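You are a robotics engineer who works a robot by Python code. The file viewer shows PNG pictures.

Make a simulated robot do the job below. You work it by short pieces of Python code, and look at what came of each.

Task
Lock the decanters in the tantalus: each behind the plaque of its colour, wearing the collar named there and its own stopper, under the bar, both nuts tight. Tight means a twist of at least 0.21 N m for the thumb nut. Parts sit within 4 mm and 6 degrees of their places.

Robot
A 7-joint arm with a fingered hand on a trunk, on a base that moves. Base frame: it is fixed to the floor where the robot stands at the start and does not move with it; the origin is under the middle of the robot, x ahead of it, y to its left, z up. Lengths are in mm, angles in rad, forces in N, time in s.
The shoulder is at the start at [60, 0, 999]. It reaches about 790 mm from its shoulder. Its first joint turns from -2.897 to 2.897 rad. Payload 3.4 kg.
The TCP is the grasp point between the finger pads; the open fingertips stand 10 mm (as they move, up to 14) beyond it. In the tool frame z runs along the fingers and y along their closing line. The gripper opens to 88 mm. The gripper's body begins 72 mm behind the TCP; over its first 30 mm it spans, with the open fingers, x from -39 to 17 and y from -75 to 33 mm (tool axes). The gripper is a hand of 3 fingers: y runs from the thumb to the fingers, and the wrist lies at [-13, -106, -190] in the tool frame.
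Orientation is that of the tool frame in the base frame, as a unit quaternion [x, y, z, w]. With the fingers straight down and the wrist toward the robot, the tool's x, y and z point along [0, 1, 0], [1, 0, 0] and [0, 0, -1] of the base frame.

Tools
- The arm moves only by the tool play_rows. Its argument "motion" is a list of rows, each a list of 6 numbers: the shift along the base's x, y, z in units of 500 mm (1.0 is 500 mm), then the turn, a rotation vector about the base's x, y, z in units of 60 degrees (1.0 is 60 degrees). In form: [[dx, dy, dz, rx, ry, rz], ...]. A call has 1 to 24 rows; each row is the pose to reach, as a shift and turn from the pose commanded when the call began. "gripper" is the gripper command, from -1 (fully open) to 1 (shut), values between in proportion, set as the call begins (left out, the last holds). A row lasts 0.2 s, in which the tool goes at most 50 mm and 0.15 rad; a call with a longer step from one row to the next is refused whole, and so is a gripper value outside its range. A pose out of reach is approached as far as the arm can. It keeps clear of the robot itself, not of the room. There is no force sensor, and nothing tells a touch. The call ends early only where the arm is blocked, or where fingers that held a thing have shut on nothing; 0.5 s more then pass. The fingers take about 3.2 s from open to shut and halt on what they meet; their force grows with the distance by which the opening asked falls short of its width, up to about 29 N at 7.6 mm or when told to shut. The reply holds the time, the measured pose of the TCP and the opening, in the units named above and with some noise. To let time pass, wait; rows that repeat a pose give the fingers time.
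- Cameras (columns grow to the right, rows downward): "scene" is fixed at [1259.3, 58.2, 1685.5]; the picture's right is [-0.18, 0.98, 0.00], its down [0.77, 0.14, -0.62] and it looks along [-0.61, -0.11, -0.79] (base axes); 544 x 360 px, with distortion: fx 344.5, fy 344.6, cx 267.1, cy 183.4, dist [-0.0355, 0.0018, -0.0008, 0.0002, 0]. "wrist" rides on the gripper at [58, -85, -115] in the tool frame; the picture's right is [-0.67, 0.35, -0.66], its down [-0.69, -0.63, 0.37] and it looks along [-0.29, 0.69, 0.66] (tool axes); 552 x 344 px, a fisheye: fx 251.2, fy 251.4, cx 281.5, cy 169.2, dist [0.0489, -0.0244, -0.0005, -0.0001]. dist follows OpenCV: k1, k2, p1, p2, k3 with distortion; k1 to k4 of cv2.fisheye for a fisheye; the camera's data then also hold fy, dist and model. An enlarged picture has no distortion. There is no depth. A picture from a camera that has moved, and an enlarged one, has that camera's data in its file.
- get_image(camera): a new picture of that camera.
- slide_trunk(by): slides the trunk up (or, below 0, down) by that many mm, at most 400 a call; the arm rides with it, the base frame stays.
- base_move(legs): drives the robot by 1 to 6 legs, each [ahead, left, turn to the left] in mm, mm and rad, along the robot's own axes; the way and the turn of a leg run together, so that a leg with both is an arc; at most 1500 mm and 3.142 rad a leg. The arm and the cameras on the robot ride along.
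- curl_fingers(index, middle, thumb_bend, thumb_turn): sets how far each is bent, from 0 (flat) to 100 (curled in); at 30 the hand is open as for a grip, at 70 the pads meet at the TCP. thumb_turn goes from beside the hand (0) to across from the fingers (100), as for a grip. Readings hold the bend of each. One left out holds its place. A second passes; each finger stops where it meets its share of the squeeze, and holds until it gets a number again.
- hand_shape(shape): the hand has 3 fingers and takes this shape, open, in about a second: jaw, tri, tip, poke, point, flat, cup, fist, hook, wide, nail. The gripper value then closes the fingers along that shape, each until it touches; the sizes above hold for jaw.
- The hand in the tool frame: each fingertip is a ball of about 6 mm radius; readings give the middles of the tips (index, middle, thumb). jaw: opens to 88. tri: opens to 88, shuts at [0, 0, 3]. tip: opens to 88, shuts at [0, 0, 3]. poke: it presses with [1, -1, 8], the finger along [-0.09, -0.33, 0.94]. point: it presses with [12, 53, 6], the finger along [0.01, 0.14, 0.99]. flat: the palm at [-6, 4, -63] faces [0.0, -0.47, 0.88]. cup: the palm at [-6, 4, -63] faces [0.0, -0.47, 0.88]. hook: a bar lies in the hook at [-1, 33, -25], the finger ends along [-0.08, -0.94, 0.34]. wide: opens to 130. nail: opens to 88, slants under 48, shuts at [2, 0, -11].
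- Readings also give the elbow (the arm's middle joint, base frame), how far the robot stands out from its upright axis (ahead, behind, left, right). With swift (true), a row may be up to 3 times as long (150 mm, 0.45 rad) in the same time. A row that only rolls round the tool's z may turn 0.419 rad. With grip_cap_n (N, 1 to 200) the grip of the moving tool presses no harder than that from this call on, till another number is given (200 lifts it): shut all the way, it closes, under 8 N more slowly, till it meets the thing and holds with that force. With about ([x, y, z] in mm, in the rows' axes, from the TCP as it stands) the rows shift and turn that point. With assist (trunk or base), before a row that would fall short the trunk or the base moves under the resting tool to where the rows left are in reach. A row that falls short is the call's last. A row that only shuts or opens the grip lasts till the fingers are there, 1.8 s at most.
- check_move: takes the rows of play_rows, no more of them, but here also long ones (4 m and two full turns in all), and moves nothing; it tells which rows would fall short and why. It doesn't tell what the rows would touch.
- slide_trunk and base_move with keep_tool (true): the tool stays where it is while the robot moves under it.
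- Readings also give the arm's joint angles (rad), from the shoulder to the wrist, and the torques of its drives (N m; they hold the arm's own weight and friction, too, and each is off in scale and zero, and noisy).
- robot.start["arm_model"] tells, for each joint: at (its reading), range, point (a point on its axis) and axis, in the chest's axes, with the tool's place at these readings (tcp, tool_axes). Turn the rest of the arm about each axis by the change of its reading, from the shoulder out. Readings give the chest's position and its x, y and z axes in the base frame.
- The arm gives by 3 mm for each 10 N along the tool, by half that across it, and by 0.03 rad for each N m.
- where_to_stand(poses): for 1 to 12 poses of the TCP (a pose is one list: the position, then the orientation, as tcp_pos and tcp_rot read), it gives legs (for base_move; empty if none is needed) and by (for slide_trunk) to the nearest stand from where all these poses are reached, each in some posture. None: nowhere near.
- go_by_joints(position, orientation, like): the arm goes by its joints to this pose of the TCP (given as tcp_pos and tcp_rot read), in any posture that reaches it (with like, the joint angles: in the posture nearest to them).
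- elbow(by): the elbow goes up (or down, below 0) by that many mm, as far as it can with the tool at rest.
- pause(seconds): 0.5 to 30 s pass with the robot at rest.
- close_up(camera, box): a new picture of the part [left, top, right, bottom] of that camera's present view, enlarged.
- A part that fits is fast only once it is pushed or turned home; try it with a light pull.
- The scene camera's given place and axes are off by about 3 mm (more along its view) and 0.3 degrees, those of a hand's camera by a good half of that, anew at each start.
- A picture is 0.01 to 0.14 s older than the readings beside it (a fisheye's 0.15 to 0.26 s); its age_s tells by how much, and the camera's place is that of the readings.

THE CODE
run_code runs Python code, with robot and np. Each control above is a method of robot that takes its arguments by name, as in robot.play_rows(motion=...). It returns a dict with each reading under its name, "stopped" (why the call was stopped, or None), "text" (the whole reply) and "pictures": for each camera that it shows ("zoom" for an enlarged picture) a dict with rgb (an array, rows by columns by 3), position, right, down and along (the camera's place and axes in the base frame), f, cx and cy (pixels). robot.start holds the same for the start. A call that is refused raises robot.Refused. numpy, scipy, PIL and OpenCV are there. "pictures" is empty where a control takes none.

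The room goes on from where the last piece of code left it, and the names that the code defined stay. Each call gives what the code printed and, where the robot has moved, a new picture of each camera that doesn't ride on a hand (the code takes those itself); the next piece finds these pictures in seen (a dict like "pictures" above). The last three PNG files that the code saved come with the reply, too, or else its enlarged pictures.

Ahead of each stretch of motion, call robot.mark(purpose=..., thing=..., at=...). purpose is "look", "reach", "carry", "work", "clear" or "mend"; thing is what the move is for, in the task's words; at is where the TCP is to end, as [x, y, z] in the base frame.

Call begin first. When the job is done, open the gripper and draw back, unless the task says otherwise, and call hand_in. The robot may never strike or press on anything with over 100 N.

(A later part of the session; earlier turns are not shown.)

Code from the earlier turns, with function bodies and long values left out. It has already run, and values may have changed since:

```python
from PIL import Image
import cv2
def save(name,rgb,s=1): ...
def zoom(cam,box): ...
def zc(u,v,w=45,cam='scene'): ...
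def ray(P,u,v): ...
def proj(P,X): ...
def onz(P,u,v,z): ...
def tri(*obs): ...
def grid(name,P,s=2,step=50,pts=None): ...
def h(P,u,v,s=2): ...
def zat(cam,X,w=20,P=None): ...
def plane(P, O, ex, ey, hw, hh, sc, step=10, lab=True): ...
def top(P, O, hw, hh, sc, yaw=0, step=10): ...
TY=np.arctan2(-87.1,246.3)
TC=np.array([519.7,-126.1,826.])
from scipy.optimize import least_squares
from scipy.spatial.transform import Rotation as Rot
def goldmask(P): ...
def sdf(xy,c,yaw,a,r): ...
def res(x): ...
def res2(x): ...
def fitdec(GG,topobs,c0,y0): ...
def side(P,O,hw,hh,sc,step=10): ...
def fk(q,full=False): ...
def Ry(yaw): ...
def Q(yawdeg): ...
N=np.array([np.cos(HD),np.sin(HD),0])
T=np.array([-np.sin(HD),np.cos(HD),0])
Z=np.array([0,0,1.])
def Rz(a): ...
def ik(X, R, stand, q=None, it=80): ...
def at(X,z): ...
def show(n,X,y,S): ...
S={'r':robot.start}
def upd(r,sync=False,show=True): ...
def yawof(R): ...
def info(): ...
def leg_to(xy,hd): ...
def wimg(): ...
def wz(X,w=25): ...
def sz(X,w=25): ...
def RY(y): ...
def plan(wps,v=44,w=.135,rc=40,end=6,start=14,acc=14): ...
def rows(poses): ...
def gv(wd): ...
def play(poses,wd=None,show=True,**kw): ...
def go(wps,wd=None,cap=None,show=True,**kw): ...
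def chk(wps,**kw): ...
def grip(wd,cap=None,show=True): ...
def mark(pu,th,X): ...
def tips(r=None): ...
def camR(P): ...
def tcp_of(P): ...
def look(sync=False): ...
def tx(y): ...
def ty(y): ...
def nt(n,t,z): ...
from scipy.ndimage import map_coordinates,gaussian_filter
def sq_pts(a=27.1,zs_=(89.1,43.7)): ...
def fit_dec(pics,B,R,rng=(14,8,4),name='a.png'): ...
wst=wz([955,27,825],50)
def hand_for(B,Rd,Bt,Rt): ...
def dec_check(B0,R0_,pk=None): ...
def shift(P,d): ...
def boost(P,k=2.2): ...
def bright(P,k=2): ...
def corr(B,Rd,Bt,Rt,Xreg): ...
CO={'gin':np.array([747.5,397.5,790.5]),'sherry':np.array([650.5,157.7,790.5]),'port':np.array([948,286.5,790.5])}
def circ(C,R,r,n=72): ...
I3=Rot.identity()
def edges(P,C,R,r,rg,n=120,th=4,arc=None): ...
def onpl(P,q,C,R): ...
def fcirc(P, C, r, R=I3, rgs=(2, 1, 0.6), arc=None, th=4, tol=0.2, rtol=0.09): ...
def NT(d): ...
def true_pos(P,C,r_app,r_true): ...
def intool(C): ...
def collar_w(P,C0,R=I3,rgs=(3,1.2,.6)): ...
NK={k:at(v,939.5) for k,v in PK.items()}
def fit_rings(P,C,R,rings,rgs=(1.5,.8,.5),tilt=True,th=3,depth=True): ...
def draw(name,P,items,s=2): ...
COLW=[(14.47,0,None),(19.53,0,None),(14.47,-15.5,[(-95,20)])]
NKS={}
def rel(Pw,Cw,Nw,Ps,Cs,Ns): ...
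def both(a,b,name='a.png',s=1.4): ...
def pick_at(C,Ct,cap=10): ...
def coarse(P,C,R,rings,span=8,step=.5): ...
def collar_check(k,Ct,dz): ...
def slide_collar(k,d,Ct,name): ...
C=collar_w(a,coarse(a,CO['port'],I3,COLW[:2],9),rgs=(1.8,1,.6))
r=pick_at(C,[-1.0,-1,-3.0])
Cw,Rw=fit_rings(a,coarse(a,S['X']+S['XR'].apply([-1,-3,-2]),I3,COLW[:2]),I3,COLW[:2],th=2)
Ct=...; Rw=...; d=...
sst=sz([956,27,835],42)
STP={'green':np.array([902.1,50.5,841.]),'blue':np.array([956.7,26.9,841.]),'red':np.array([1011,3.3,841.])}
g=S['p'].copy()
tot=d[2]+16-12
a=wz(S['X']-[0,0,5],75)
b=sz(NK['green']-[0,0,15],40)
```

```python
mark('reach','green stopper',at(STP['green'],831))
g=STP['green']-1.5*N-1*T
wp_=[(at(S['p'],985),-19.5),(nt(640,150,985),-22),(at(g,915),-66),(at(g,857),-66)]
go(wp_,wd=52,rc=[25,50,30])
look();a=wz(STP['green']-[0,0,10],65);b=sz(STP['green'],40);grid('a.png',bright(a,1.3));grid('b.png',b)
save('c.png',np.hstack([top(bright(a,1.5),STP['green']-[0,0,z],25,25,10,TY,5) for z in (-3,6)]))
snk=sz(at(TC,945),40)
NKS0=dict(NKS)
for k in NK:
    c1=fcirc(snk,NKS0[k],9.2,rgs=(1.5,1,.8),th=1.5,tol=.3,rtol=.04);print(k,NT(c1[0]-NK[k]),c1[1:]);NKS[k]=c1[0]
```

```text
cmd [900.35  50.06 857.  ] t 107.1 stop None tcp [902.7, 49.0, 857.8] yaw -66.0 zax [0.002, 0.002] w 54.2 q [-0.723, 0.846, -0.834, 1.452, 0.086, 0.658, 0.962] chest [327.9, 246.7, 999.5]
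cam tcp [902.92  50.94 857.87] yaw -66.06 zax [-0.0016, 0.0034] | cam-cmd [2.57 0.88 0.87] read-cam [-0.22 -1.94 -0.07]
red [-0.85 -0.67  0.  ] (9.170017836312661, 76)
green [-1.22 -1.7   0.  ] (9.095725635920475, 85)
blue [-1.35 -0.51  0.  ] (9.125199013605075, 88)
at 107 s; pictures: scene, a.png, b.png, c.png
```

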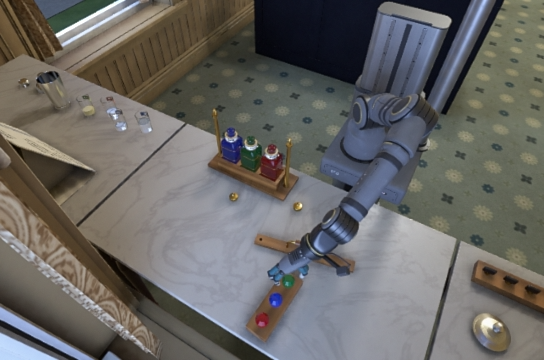

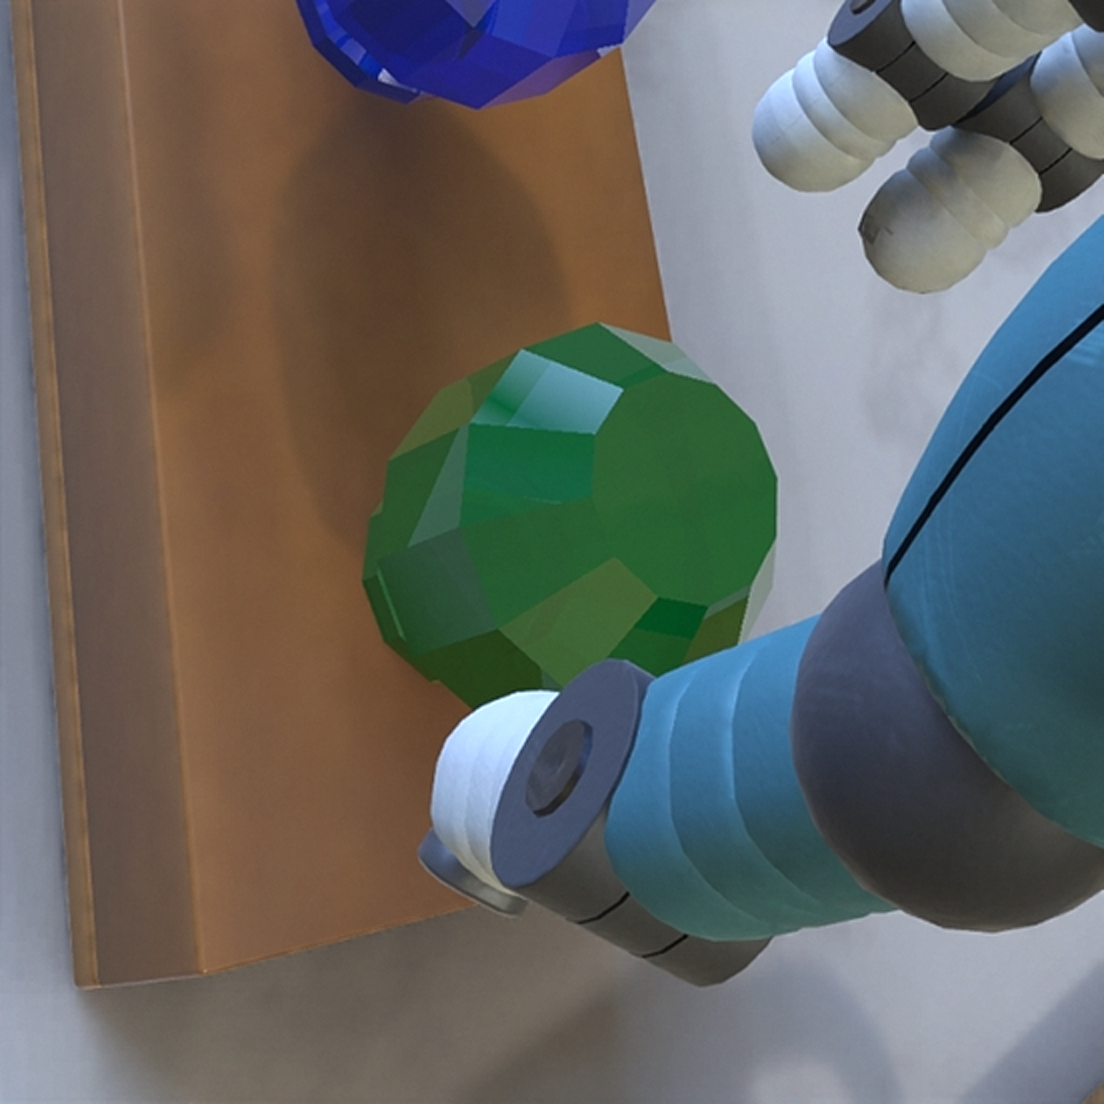

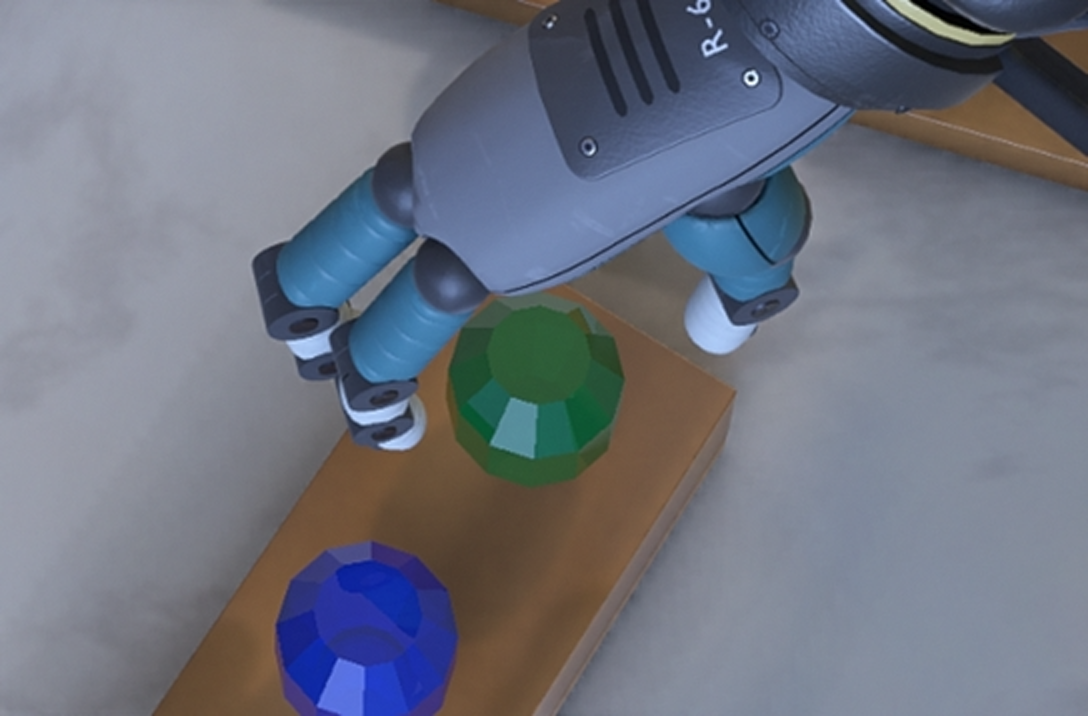

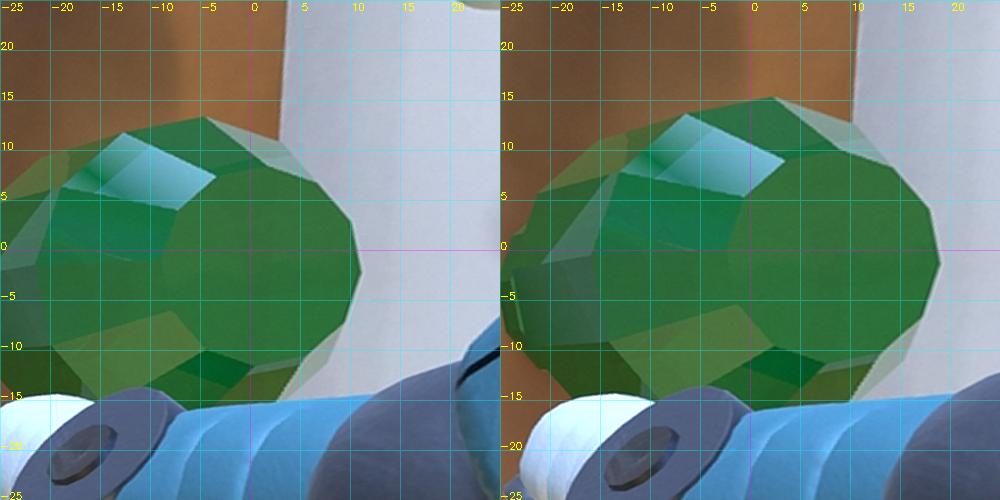

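```python
tv=[(667,371),(713,383),(755,421),(777,477),(776,534),(751,586),(706,606),(657,597),(616,559),(593,497),(595,434),(623,390)]
def cfit(xy):
    s=np.linalg.lstsq(np.c_[2*xy,np.ones(len(xy))],(xy**2).sum(1),rcond=None)[0];return s[:2],np.sqrt(s[2]+s[0]**2+s[1]**2)
c,r=cfit(np.array([onz(*h(a,*q),844)[:2] for q in tv]));print(c,r)
print([fcirc(sst,STP[k]-1.2*T,9.7,rgs=(1.2,.8,.6),th=1,tol=.3)[1:] for k in STP],fcirc(a,at(c,844),r*.98,rgs=(.6,.5),th=1,tol=.3)[1:])
mv=[(599,323),(523,349),(470,424),(462,527),(497,628),(673,344),(775,565)]
for z in (835,834,833): print(z,cfit(np.array([onz(*h(a,*q),z)[:2] for q in mv])))
sv=[(538,281),(583,294),(613,328),(621,371),(456,325),(491,292),(447,368),(457,412),(488,441),(531,452)]
print(cfit(np.array([onz(*h(sst,*q),831)[:2] for q in sv])))
```

```text
[900.14  49.94] 10.020550206489816
[(9.791568914670487, 117), (9.814003945799085, 120), (9.787988779624268, 117)] (9.794424565869525, 113)
835 (array([900.1,  50. ]), np.float64(16.926116672316713))
834 (array([899.94,  49.26]), np.float64(17.04859219093758))
833 (array([899.78,  48.52]), np.float64(17.171067709534267))
(array([956.61,  25.26]), np.float64(17.226626530954622))
at 107 s; pictures: none, as the robot has not moved
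```

```python
C=at(c,844.1);print(intool(C))
r=pick_at(C,[-1.6,-3,-12.5],cap=12)
look();a=wz(S['X'],65);b=sz(STP['green'],30);both(bright(a,1.3),b)
```

```text
[-2.95 -0.16 13.77]
d [ -0.12  -3.06 -26.28]
cmd [900.23  47.   830.72] t 110.8 stop None tcp [900.1, 46.4, 831.2] yaw -66.0 zax [0.002, 0.002] w 26.5 q [-0.71, 0.888, -0.813, 1.477, 0.098, 0.595, 0.974] chest [327.9, 246.7, 999.5]
[[5.1, 16.6, 3.0], [-9.8, 16.9, 3.3], [-0.2, -23.3, 3.5]] [60.0, 60.0, 56.0, 100.0]
cam tcp [900.18  47.38 831.16] yaw -65.98 zax [0.0011, 0.0012] | cam-cmd [-0.05  0.38  0.44] read-cam [-0.08 -0.98  0.04]
at 111 s; pictures: scene, a.png
```

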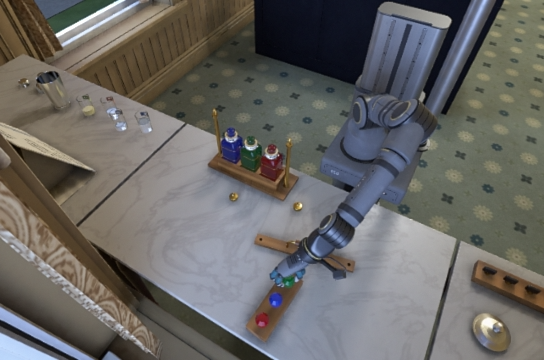

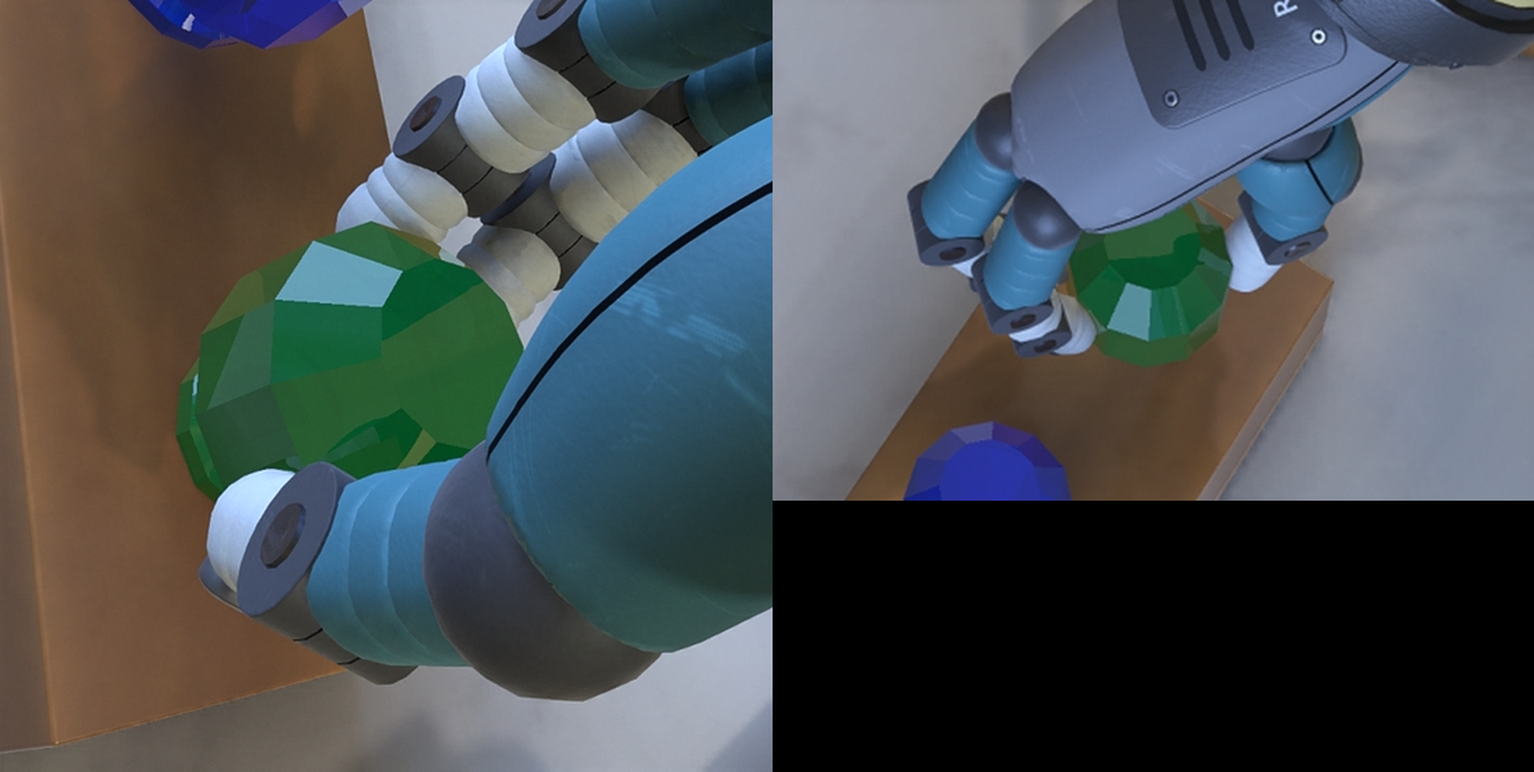

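```python
mark('carry','green stopper',at(NK['green'],967))
go([(S['p']+[0,0,45],None)],start=4,acc=5,end=14,v=20)
look();a=wz(S['X']-[0,0,12],70);b=sz(STP['green']+[0,0,15],35);grid('a.png',bright(a,1.3));grid('b.png',b)
```

```text
cmd [900.23  47.   875.72] t 112.4 stop None tcp [900.3, 45.6, 876.1] yaw -65.9 zax [0.002, 0.002] w 24.6 q [-0.723, 0.803, -0.843, 1.452, 0.07, 0.686, 0.941] chest [327.9, 246.7, 999.5]
cam tcp [898.75  47.2  875.84] yaw -65.94 zax [0.0003, 0.0016] | cam-cmd [-1.48  0.2   0.12] read-cam [ 1.55 -1.6   0.26]
at 112 s; pictures: scene, a.png, b.png
```

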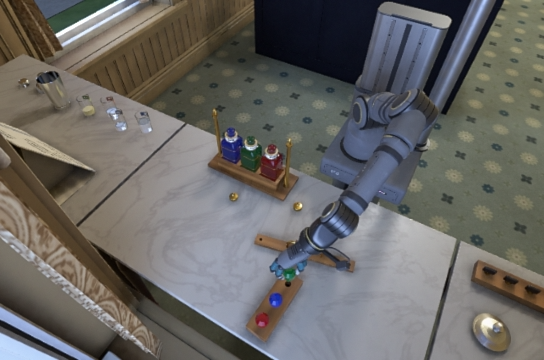

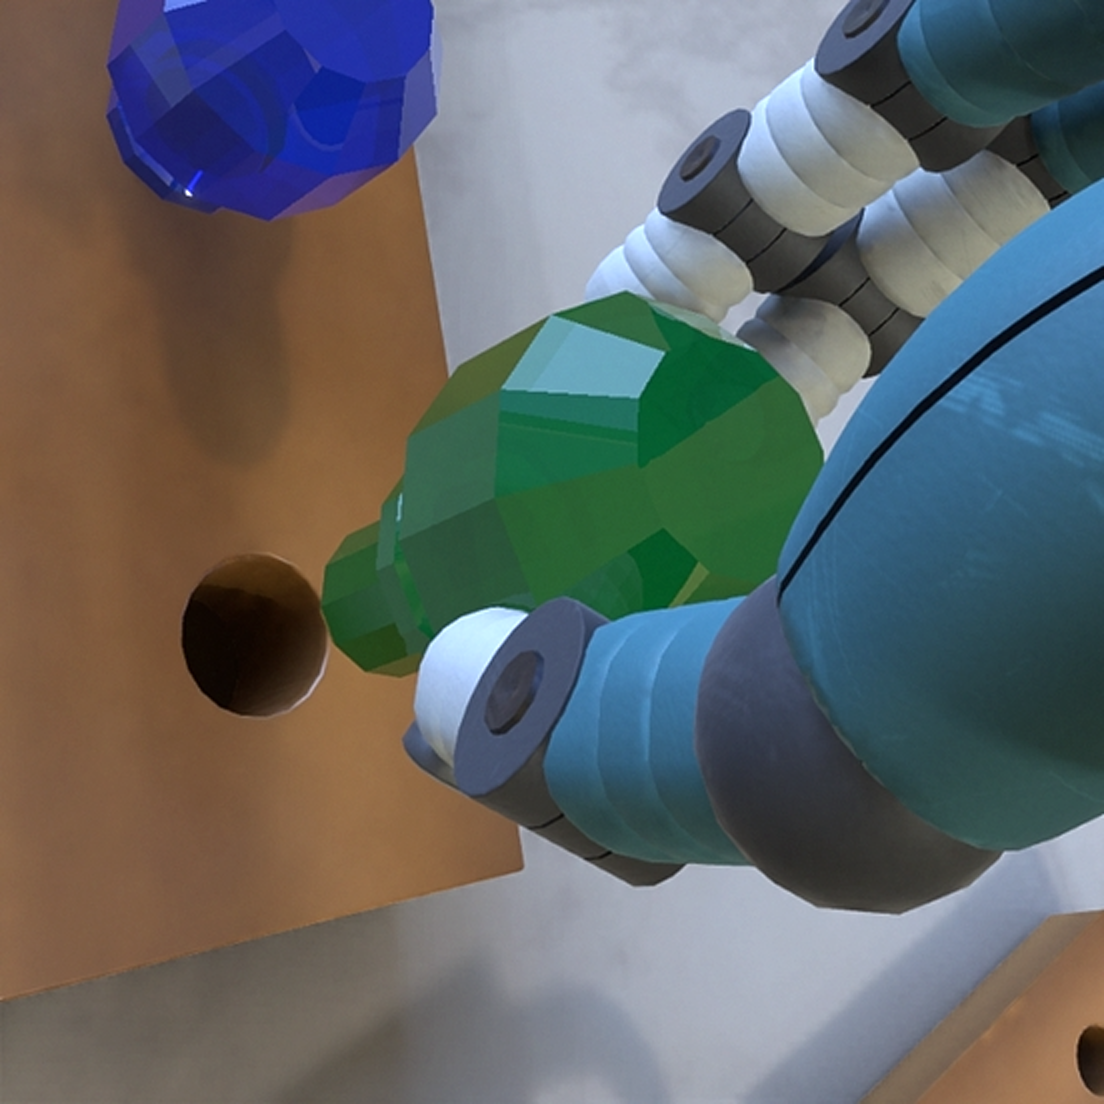

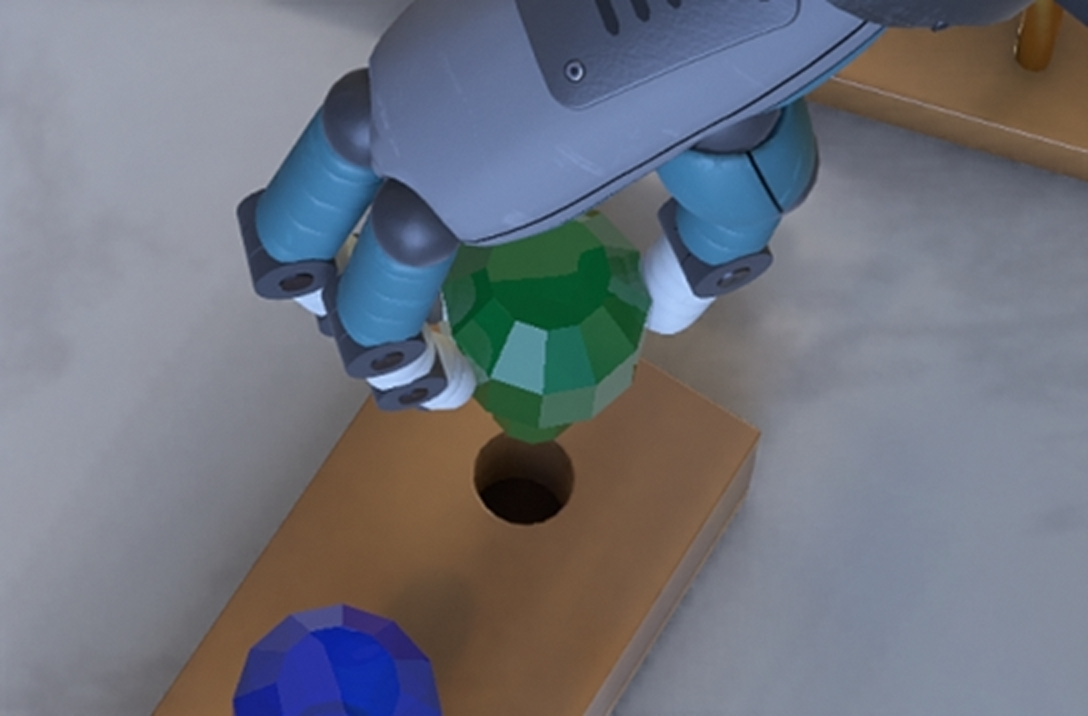

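```python
V={'top':{0:(665,352),1:(639,398),2:(638,466),3:(662,529),-2:(757,350),-3:(800,393),-4:(824,456)},
   'mid':{0:(554,313),1:(501,390),2:(494,498),-1:(627,291)},
   'low':{0:(454,368),1:(409,437),2:(404,536)},
   'fl':{1:(381,511),2:(377,568)},
   'plug':{0:(345,536),1:(324,568),2:(322,606),3:(337,647),4:(365,672),5:(400,677)}}
def rr(x):
    R=Rot.from_rotvec([x[3],x[4],0])*Rot.from_rotvec([0,0,x[5]]);D={'top':(10,0),'mid':(17,x[6]),'low':(17,x[7]),'plug':(x[8],x[9]),'fl':(x[10],-37)};o=[]
    for n_,vs in V.items():
        for k,q in vs.items():
            t=k*np.pi/6;o+=list(proj(a,x[:3]+R.apply([D[n_][0]*np.cos(t),D[n_][0]*np.sin(t),D[n_][1]]))[0]-h(a,*q)[1:])
    return o
s=least_squares(rr,[*(S['X']+S['XR'].apply([-1.6,-3,-12.5])),0,0,np.radians(9),-9,-24,7,-57,11]);x=s.x
print(x,np.std(s.fun));Rq=Rot.from_rotvec([x[3],x[4],0]);print(intool(x[:3]),intool(x[:3]+Rq.apply([0,0,x[9]])),np.degrees(x[3:6]))
hc=fcirc(a,onz(*h(a,256,634),807),8.7,rgs=(1.2,.8,.5),rtol=.2);print('hole',hc,intool(hc[0]))
```

```text
[898.44  50.2  888.12  -0.     0.02   0.11  -8.89 -22.91   7.57 -53.31  10.93] 0.9576259311027131
[  0.95  -2.87 -12.27] [-0.06 -3.12 41.02] [-0.11  1.08  6.54]
hole (array([898.75,  49.27, 807.  ]), 8.670325844796269, 108) [ 0.78 -1.79 68.84]
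at 112 s; pictures: none, as the robot has not moved
```

```python
PROF=[(10,0),(17,-8.9),(17,-22.9),(9.2,-33),(11,-35),(11,-37),(7.6,-37.01),(7.5,-53.3)]
def poly_model(prof,skip=(),n=12):
    Pn=[];Tn=[]
    vv=lambda i,k:np.array([prof[i][0]*np.cos(k*2*np.pi/n),prof[i][0]*np.sin(k*2*np.pi/n),prof[i][1]])
    for i in range(len(prof)):
        for k in range(n):
            E=[] if i in skip else [(vv(i,k),vv(i,k+1))]
            if i+1<len(prof) and abs(prof[i][1]-prof[i+1][1])>4: E.append((vv(i,k),vv(i+1,k)))
            for A,B_ in E:
                L=np.linalg.norm(B_-A);m=max(2,int(L/2))
                for t in (np.arange(m)+.5)/m: Pn.append(A+(B_-A)*(.1+.8*t));Tn.append((B_-A)/L)
    return np.array(Pn),np.array(Tn),prof,n
def visible(M,P,C,R):
    Pn,Tn,prof,n=M;o=R.inv().apply(P['position']-C);d=o-Pn;d/=np.linalg.norm(d,axis=1)[:,None]
    Y=Pn[:,None]+d[:,None]*np.arange(.5,60,.5)[None,:,None];pr=np.array(prof)[::-1]
    rad=np.interp(Y[...,2],pr[:,1],pr[:,0],left=0,right=0);an=np.arctan2(Y[...,1],Y[...,0])%(2*np.pi/n)-np.pi/n
    return ~(np.hypot(Y[...,0],Y[...,1])*np.cos(an)<rad*np.cos(np.pi/n)-.02).any(1)
def fit_poly(M,P,C,R,rgs=(1.5,1,.6,.4),free=(1,1,1,1,1,1),th=2,mask=None):
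    im=np.asarray(P['rgb']).astype(float);im=np.stack([gaussian_filter(im[...,k],.7) for k in range(3)],-1);C=np.array(C,float);fr=np.array(free)
    mm=((C-P['position'])@P['along'])/P['f']
    for rg in rgs:
        v_=visible(M,P,C,R);Pn,Tn=M[0][v_],M[1][v_];X=R.apply(Pn)+C;uv=proj(P,X);t=proj(P,X+R.apply(Tn)*.1)-uv;t/=np.linalg.norm(t,axis=1)[:,None];n=t[:,::-1]*[1,-1]
        s=np.linspace(-rg,rg,31)/mm;q=uv[:,None]+n[:,None]*s[None,:,None]
        v=np.stack([map_coordinates(im[...,k],[q[...,1],q[...,0]],order=3,mode='nearest') for k in range(3)],-1)
        gr=np.linalg.norm(np.gradient(v,axis=1),axis=2)/(s[1]-s[0]);j=gr.argmax(1);ok=(gr.max(1)>th)&(j>0)&(j<30)
        if mask is not None: ok&=mask(v[:,0])|mask(v[:,-1])
        U=q[np.arange(len(j)),j][ok];Pn=Pn[ok];n=n[ok]
        mk=lambda x:(C+x[:3]*fr[:3],Rot.from_rotvec(x[3:]*fr[3:]/25)*R)
        def rr(x):
            c,r=mk(x);return np.r_[((proj(P,r.apply(Pn)+c)-U)*n).sum(1)*mm,x*1e-3]
        so=least_squares(rr,np.zeros(6),loss='cauchy',f_scale=max(rg/5,.08));C,R=mk(so.x)
    z=R.apply([0,0,1.]);inl=int((np.abs(so.fun)<max(.15,mm*.6)).sum())
    print('  poly',C,'tilt n,t',np.degrees([z@N,z@T]),'inl',inl,'/',len(so.fun),'/',v_.sum());S['inl']=inl
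    return C,R
def coarse_poly(M,P,C,R,span=5,step=.7,yaws=(0,),mask=None):
    im=np.asarray(P['rgb']).astype(float)
    gx_=np.stack([gaussian_filter(im[...,k],1.5,order=(0,1)) for k in range(3)],-1);gy_=np.stack([gaussian_filter(im[...,k],1.5,order=(1,0)) for k in range(3)],-1)
    if mask is not None:
        m=cv2.dilate(mask(im).astype(np.uint8),np.ones((5,5)))[...,None];gx_*=m;gy_*=m
    best=(-1,)
    for y in yaws:
        Rr=R*Rot.from_rotvec([0,0,np.radians(y)]);v_=visible(M,P,C,Rr);Xs=Rr.apply(M[0][v_])+C
        t=proj(P,Xs+Rr.apply(M[1][v_])*.1)-proj(P,Xs);t/=np.linalg.norm(t,axis=1)[:,None];n=t[:,::-1]*[1,-1]
        for dx in np.arange(-span,span+.01,step):
            for dy in np.arange(-span,span+.01,step):
                q=np.round(proj(P,Xs+[dx,dy,0])).astype(int);u=np.clip(q[:,0],0,im.shape[1]-1);v=np.clip(q[:,1],0,im.shape[0]-1)
                gn=np.linalg.norm(gx_[v,u]*n[:,:1]+gy_[v,u]*n[:,1:],axis=1);gt=np.linalg.norm(gx_[v,u]*t[:,:1]+gy_[v,u]*t[:,1:],axis=1)
                sc=np.sqrt(np.clip(gn-2*gt,0,10)).sum()
                if sc>best[0]: best=(sc,C+[dx,dy,0],Rr)
    return best[1],best[2]
def drawp(name,P,M,C,R,items=(),s=1.5):
    draw(name,P,list(items),s);im=np.array(Image.open(name))
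    for q in proj(P,R.apply(M[0][visible(M,P,C,R)])+C): cv2.circle(im,(int(round(((q[0]+.5)*s-.5)*8)),int(round(((q[1]+.5)*s-.5)*8))),7,(255,255,255),-1,cv2.LINE_AA,3)
    Image.fromarray(im).save(name)
MS=poly_model(PROF,skip=(3,6))
def cmask(k):
    i={'red':0,'green':1,'blue':2}[k]
    return lambda v:v[...,i]>1.15*np.delete(v,i,-1).max(-1)+4
Cq,Rq=fit_poly(MS,a,x[:3],Rq*Rot.from_rotvec([0,0,x[5]]),rgs=(.6,.4),mask=cmask('green'))
Ct,Rt_=intool(Cq),S['XR'].inv()*Rq;print(Ct,intool(Cq+Rq.apply([0,0,-53.3])))
NECK2=[(13.5,-1.2,[(-60,40)]),(9.2,0,[(20,230)]),(12.4,0,[(60,200)])]
def upright(Rt_,y):
    z=(RY(y)*Rt_).apply([0,0,1.]);return Rot.from_rotvec(np.cross(z,Z))*RY(y)
def stop_check(k,Ct,Rt_,dz):
    look();a=wz(S['X']-[0,0,22],70);b=sz(NK[k]+[0,0,22],25);S['ab']=(a,b)
    C0,R0_=coarse_poly(MS,a,S['X']+S['XR'].apply(Ct),S['XR']*Rt_,2,.5,(-4,0,4),cmask(k))
    Cw,Rw=fit_poly(MS,a,C0,R0_,rgs=(1,.7,.5,.4),mask=cmask(k));Tw=Cw+Rw.apply([0,0,-53.3]);print('in tool',intool(Cw),intool(Tw))
    C0,_=coarse_poly(MS,b,NKS[k]+[0,0,dz+53.3],Rw,7,.5,mask=cmask(k))
    Cs,_=fit_poly(MS,b,C0,Rw,rgs=(1.2,.8,.6),free=(1,1,0,0,0,0),mask=cmask(k));Ts=Cs+Rw.apply([0,0,-53.3])
    ab=bright(a,1.6);N0=Tw-(Ts-NKS[k])
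    Nw,_=fit_rings(ab,coarse(ab,N0,I3,NECK2,6),I3,NECK2,tilt=False,depth=False,rgs=(.8,.6,.5),th=1.5)
    d=rel(a,Tw,Nw,b,Ts,NKS[k])
    drawp('a.png',bright(a,1.4),MS,Cw,Rw,[(Nw,I3,NECK2[1:2],(255,255,0))],1.8);drawp('b.png',b,MS,Cs,Rw,[(NKS[k],I3,NECK2[1:2],(255,255,0))],1.8)
    return d,Tw,Rw
def carry_stopper(k,Ct,Rt_,first=None):
    Rg=upright(Rt_,-19.5);tipt=Ct+Rt_.apply([0,0,-53.3])
    g=NKS[k]+2.0*N+.3*T+[0,0,12]-Rg.apply(tipt)
    wp_=([] if first is None else [(first,None)])+[(at(g+115*N+25*T,g[2]+22),Rg),(g+[0,0,20],Rg),(g,Rg)]
    go(wp_,rc=([] if first is None else [15])+[55,15],start=12 if first is None else 4,acc=11 if first is None else 8)
carry_stopper('green',Ct,Rt_)
d,Tw,Rw=stop_check('green',Ct,Rt_,8)
```

```text
poly [898.57  50.55 888.48] tilt n,t [0.99 0.48] inl 122 / 131 / 220
[  1.21  -3.15 -12.63] [ 0.19 -3.39 40.66]
cmd [ 522.66 -129.66  992.16] t 116.7 stop None tcp [525.3, -129.9, 993.2] yaw -19.5 zax [0.006, 0.016] w 24.6 q [0.391, 0.007, -0.735, 1.927, 0.702, 1.035, -1.436] chest [326.8, 246.6, 999.1]
cam tcp [ 524.16 -131.52  992.53] yaw -19.64 zax [0.0086, 0.0144] | cam-cmd [ 1.49 -1.85  0.37] read-cam [1.14 1.62 0.67]
  poly [ 521.4  -129.42 1005.32] tilt n,t [0.3  0.33] inl 113 / 122 / 220
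in tool [  1.26  -3.26 -12.78] [ 0.07 -3.7  40.5 ]
  poly [ 522.2  -127.34 1000.8 ] tilt n,t [0.3  0.33] inl 114 / 146 / 278
  fit [ 520.43 -130.31  944.02] tilt n,t [0. 0.] inl 104 / 118
offset n,t,z: wrist [ 1.6  -0.02  5.46] scene [ 1.65 -0.32  5.59] l,m 2.5 -2.4
at 117 s; pictures: scene, a.png, b.png
```

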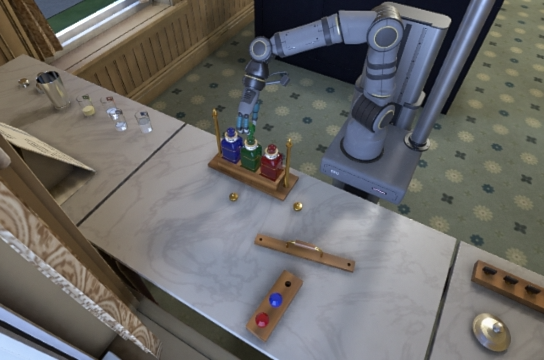

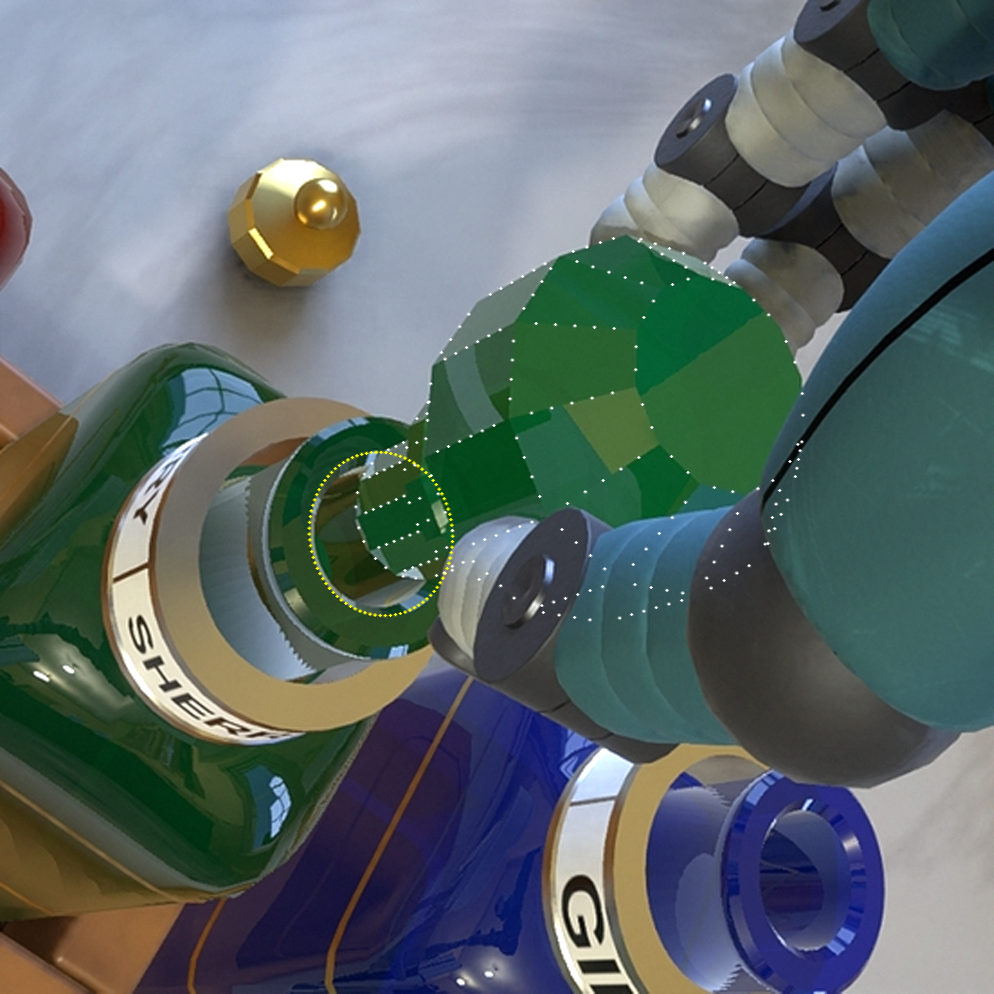

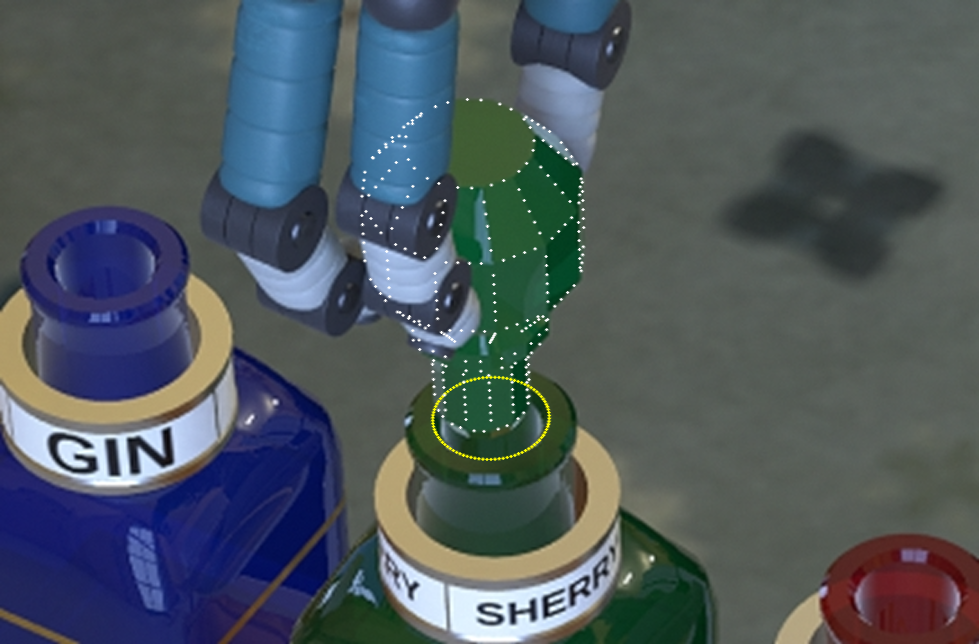

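```python
def terr():
    e=(S['X']+np.array(S['r']['tcp_pos'])*1.5)/2.5-S['p']-[0,-.1,.5];print('track err',NT(e));return e
def insert_stopper(k,d,Ct,Rt_):
    e=terr();dd=d-.75*e;g=S['p']-at(dd,0);tot=dd[2]+16.3
    print(S['r']['joint torques'])
    play([(g-[0,0,z],S['R']) for z in np.array([.12,.3,.5,.75,1])*(dd[2]+6)],show=False);print(S['r']['joint torques'])
    look();a=wz(S['X']-[0,0,22],70);b=sz(NK[k]+[0,0,22],25)
    Cw,Rw=fit_poly(MS,a,S['X']+S['XR'].apply(Ct),S['XR']*Rt_,mask=cmask(k));print(intool(Cw));e=terr()
    if np.linalg.norm(intool(Cw)-Ct)>1.8 or Rw.apply(Z)[2]<np.cos(.05) or e[2]>1.8:
        both(a,b);print('CHECK',tot-dd[2]-6);return
    play([(g-[0,0,z],S['R']) for z in (tot-6.5,tot-3,tot-.5,tot+1.5)]);print(S['r']['joint torques'])
    look();a=wz(S['X']-[0,0,22],70);b=sz(NK[k]+[0,0,22],25);both(bright(a,1.3),b)
    Cw,Rw=fit_poly(MS,a,S['X']+S['XR'].apply(Ct),S['XR']*Rt_,mask=cmask(k));print(intool(Cw));terr()
    C0,_=coarse_poly(MS,b,NKS[k]+[0,0,37],Rw,4,.5,mask=cmask(k));Cs,_=fit_poly(MS,b,C0,Rw,rgs=(1.2,.8,.6),free=(1,1,0,0,0,0),mask=cmask(k));print('scene: top vs seat',NT(Cs-NKS[k]))
insert_stopper('green',d,Ct,Rt_)
```

```text
track err [ 2.31 -0.01  0.27]
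[-0.57, -3.51, 0.31, -3.78, 0.5, 0.02, 0.0]
[-0.93, -4.1, 0.67, -3.44, 0.45, 0.01, 0.09]
cam tcp [ 523.65 -131.34  979.37] yaw -19.69 zax [0.0075, 0.0156] | cam-cmd [ 0.83 -1.79 -1.47] read-cam [0.25 0.64 0.23]
  poly [ 520.89 -129.12  992.35] tilt n,t [0.89 0.57] inl 91 / 106 / 222
[  1.38  -3.33 -12.96]
track err [ 1.36 -0.9  -1.83]
cmd [ 522.82 -129.55  969.04] t 119.6 stop None tcp [523.2, -131.0, 969.2] yaw -19.5 zax [0.006, 0.016] w 24.6 q [0.401, 0.04, -0.738, 1.977, 0.759, 0.993, -1.515] chest [326.7, 246.8, 999.1]
[-0.63, -3.01, 0.47, -3.25, 0.37, 0.01, -0.02]
cam tcp [ 521.77 -130.42  968.8 ] yaw -19.61 zax [0.0109, 0.0141] | cam-cmd [-1.05 -0.87 -0.24] read-cam [ 1.43 -0.58  0.4 ]
  poly [ 517.77 -127.12  983.74] tilt n,t [ 2.31 -0.22] inl 82 / 108 / 224
[  2.02  -4.79 -14.93]
track err [ 0.19 -1.12 -0.5 ]
  poly [ 519.82 -127.35  976.5 ] tilt n,t [ 2.31 -0.22] inl 64 / 117 / 277
scene: top vs seat [ 1.76  0.57 37.  ]
at 120 s; pictures: scene, a.png
```

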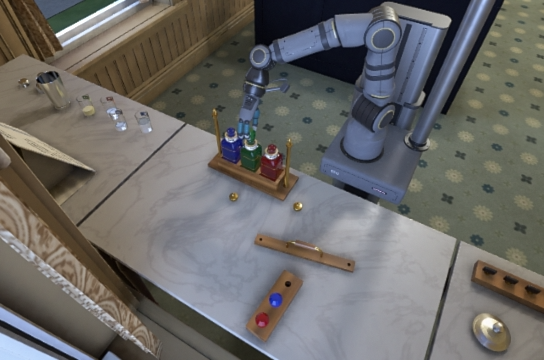

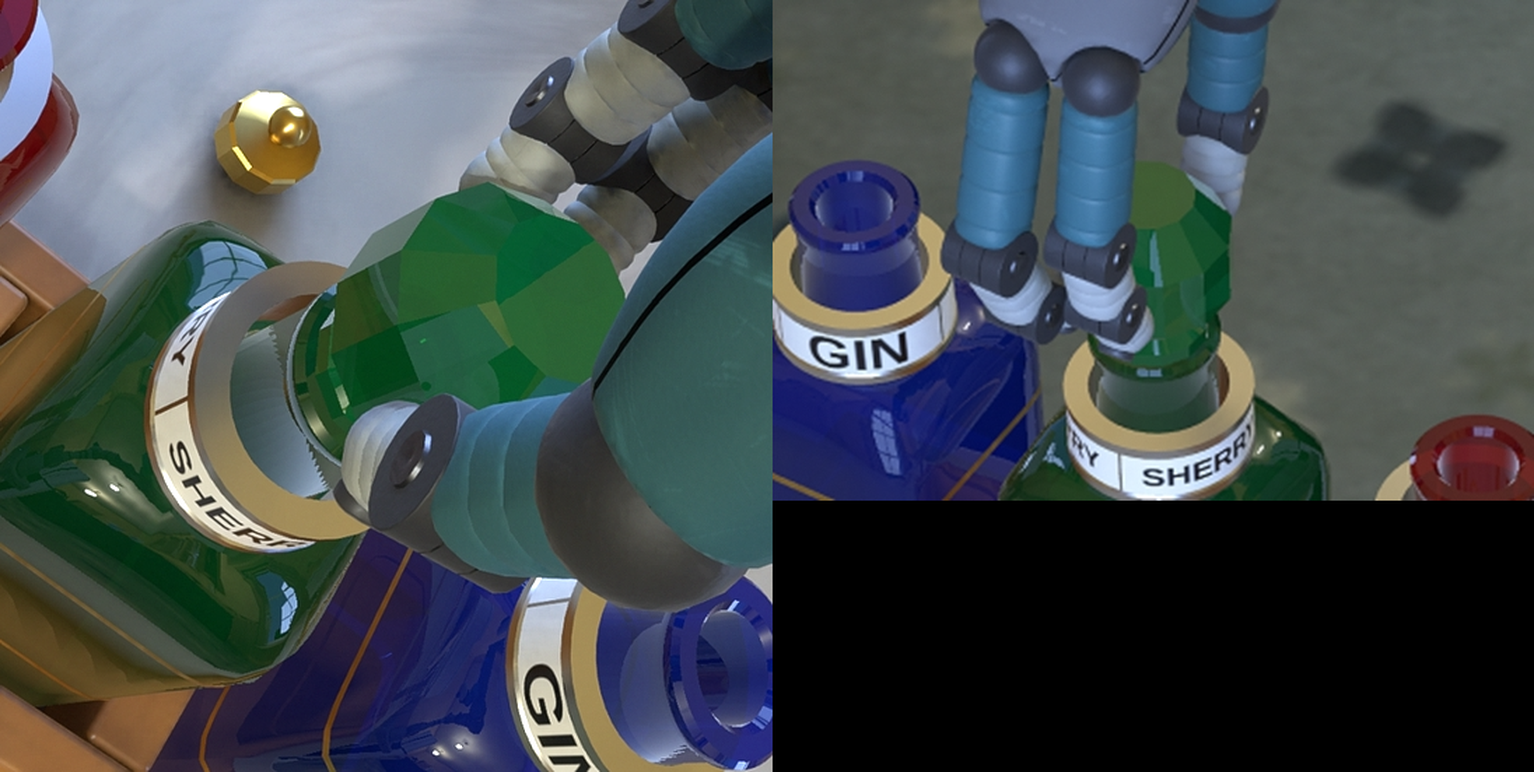

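```python
mark('clear','green stopper',at(S['p'],1015))
grip(52,show=False)
def reach_stopper(k,y,zh=915):
    mark('reach',k+' stopper',at(STP[k],831))
    g=STP[k]-1.5*N-2*T+1.5*tx(y)+3*ty(y)
    wp_=[(at(S['p'],1018),-19.5),(at(S['p']+115*N+25*T,1015),-22),(at(g,zh),y),(at(g,857),y)]
    go(wp_,rc=[22,50,28])
    look();a=wz(STP[k]-[0,0,10],65)
    C0,R0_=coarse_poly(MS,a,STP[k]+[0,0,3.3],Rot.from_rotvec([0,0,np.radians(9)]),7,.7,mask=cmask(k))
    C,R=fit_poly(MS,a,C0,R0_,mask=cmask(k));print(intool(C));drawp('a.png',bright(a,1.3),MS,C,R)
    return C,R
C,R=reach_stopper('blue',-66)
def seat(k):
    b=sz(NK[k]+[0,0,15],25)
    C0,R0_=coarse_poly(MS,b,NKS[k]+[0,0,37],I3,3,.5,range(0,30,3),mask=cmask(k));Cs,Rs=fit_poly(MS,b,C0,R0_,rgs=(1.2,.8,.6),free=(1,1,0,1,1,1),mask=cmask(k));print(k,'top vs seat',NT(Cs-NKS[k]),'flange',NT(Cs+Rs.apply([0,0,-37])-NKS[k]))
    return b
b=seat('green');grid('b.png',b)
```

```text
cmd [957.21  23.39 857.  ] t 125.3 stop None tcp [958.5, 21.3, 857.0] yaw -66.0 zax [0.0, -0.002] w 52.4 q [-0.489, 1.054, -0.744, 1.004, 0.131, 0.829, 0.932] chest [328.5, 246.6, 998.3]
cam tcp [958.64  20.36 856.12] yaw -66.01 zax [0.0013, -0.0024] | cam-cmd [ 1.43 -3.02 -0.88] read-cam [-0.14  0.94  0.88]
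  poly [954.48  25.24 843.39] tilt n,t [-0.01  0.07] inl 143 / 162 / 221
[-1.81 -6.18 12.71]
  poly [ 519.31 -127.26  976.5 ] tilt n,t [-0.45 -0.14] inl 148 / 210 / 278
green top vs seat [ 1.25  0.48 37.  ] flange [1.53 0.58 0.  ]
at 125 s; pictures: scene, a.png, b.png
```

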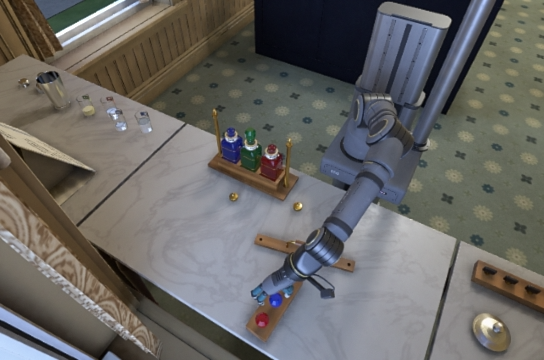

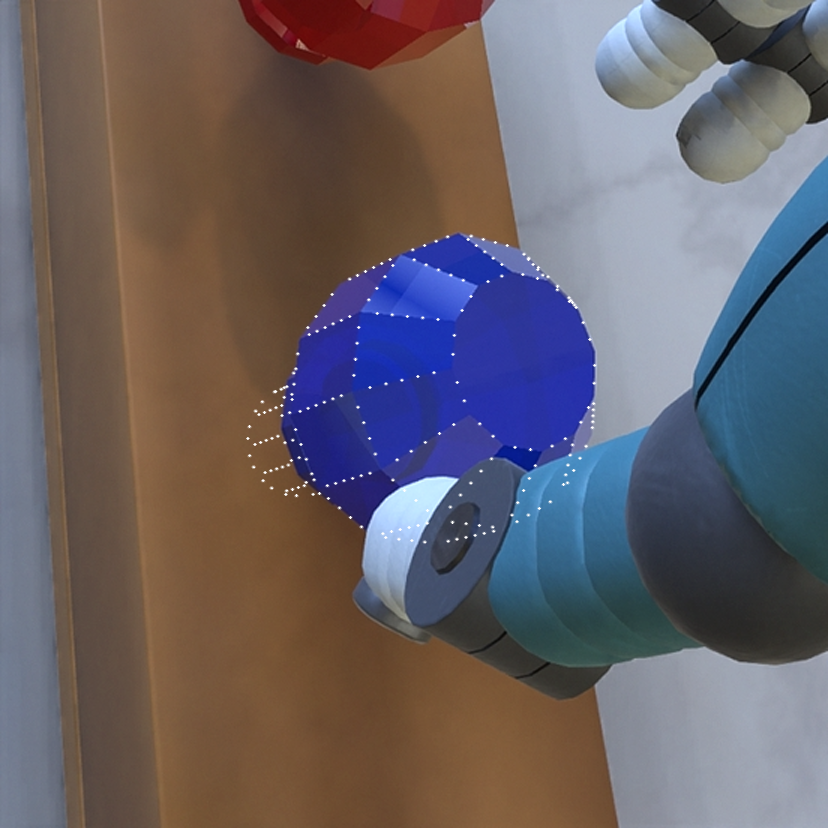

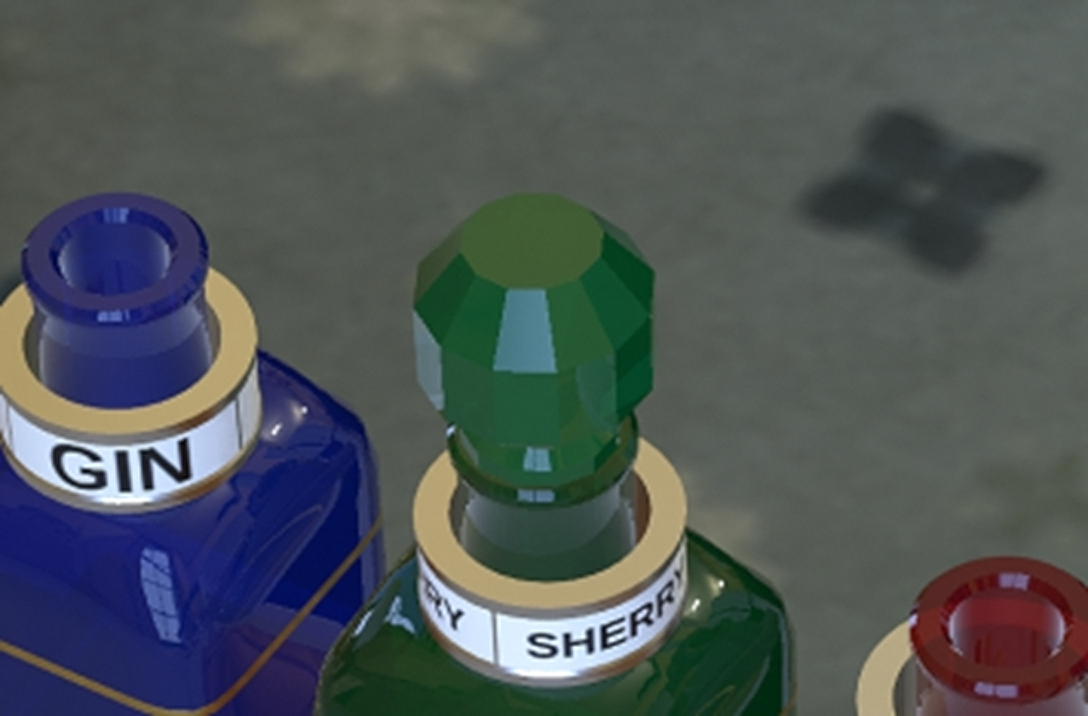

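```python
def pick_at(C,Ct,cap=10):
    d=C-(S['X']+S['XR'].apply(Ct))+.8*terr();print('d',d);assert np.linalg.norm(d[:2])<9
    g=S['p']+d
    go([(at(g,g[2]+min(11,-d[2]*.55)),None),(g,None)],v=10,rc=4,start=5,acc=4,end=3,show=False)
    return grip(0,cap)
def held_stopper(k,Ct,R):
    look();a=wz(S['X']-[0,0,12],70)
    C0,R0_=coarse_poly(MS,a,S['X']+S['XR'].apply(Ct),R,3,.6,(-6,-3,0,3,6),cmask(k))
    Cq,Rq=fit_poly(MS,a,C0,R0_,mask=cmask(k));drawp('c.png',bright(a,1.3),MS,Cq,Rq)
    print(intool(Cq));return intool(Cq),S['XR'].inv()*Rq
def take_stopper(k,C,R):
    r=pick_at(C,[-1.3,-3,-12.5],cap=12)
    Ct,Rt_=held_stopper(k,[-1.3,-3,-12.5],R)
    assert 20<r['width']<31 and S['inl']>70
    mark('carry',k+' stopper',at(NK[k],968))
    carry_stopper(k,Ct,Rt_,first=S['p']+[0,0,48])
    return Ct,Rt_
Ct,Rt_=take_stopper('blue',C,R)
d,Tw,Rw=stop_check('blue',Ct,Rt_,6)
```

```text
track err [ 2.06 -1.77 -0.85]
d [ -0.65   0.75 -25.9 ]
cmd [956.55  24.14 831.1 ] t 128.5 stop None tcp [957.0, 23.9, 830.6] yaw -66.0 zax [0.0, 0.0] w 26.1 q [-0.503, 1.086, -0.738, 1.045, 0.133, 0.768, 0.958] chest [328.5, 246.6, 998.3]
[[5.5, 16.9, 2.7], [-10.7, 19.2, 3.4], [0.6, -21.9, 2.7]] [59.0, 59.0, 57.0, 100.0]
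cam tcp [956.26  23.55 829.51] yaw -66.02 zax [-0.0011, -0.0018] | cam-cmd [-0.3  -0.58 -1.59] read-cam [0.74 0.35 1.09]
  poly [955.02  25.45 843.  ] tilt n,t [-0.05  0.28] inl 117 / 145 / 223
[ -0.38  -2.22 -13.49]
cmd [ 497.5  -197.07  991.3 ] t 133.8 stop None tcp [497.5, -197.7, 992.7] yaw -19.5 zax [-0.003, 0.005] w 26.2 q [0.86, 0.255, -0.4, 1.641, 0.78, 1.162, -1.525] chest [327.1, 246.3, 999.8]
cam tcp [ 496.02 -196.2   992.59] yaw -19.54 zax [-0.0025, 0.0067] | cam-cmd [-1.48  0.87  1.29] read-cam [ 1.48 -1.5   0.11]
  poly [ 493.89 -195.42 1006.56] tilt n,t [ 0.39 -1.1 ] inl 134 / 152 / 223
in tool [  0.1   -2.33 -13.96] [ 0.83 -2.45 39.33]
  poly [ 490.31 -196.45  998.8 ] tilt n,t [ 0.39 -1.1 ] inl 126 / 192 / 277
  fit [ 494.78 -194.65  947.26] tilt n,t [0. 0.] inl 115 / 134
offset n,t,z: wrist [-1.79  0.58  7.66] scene [-1.87  0.91  7.51] l,m -1.7 1.5
at 134 s; pictures: scene, c.png, a.png, b.png
```

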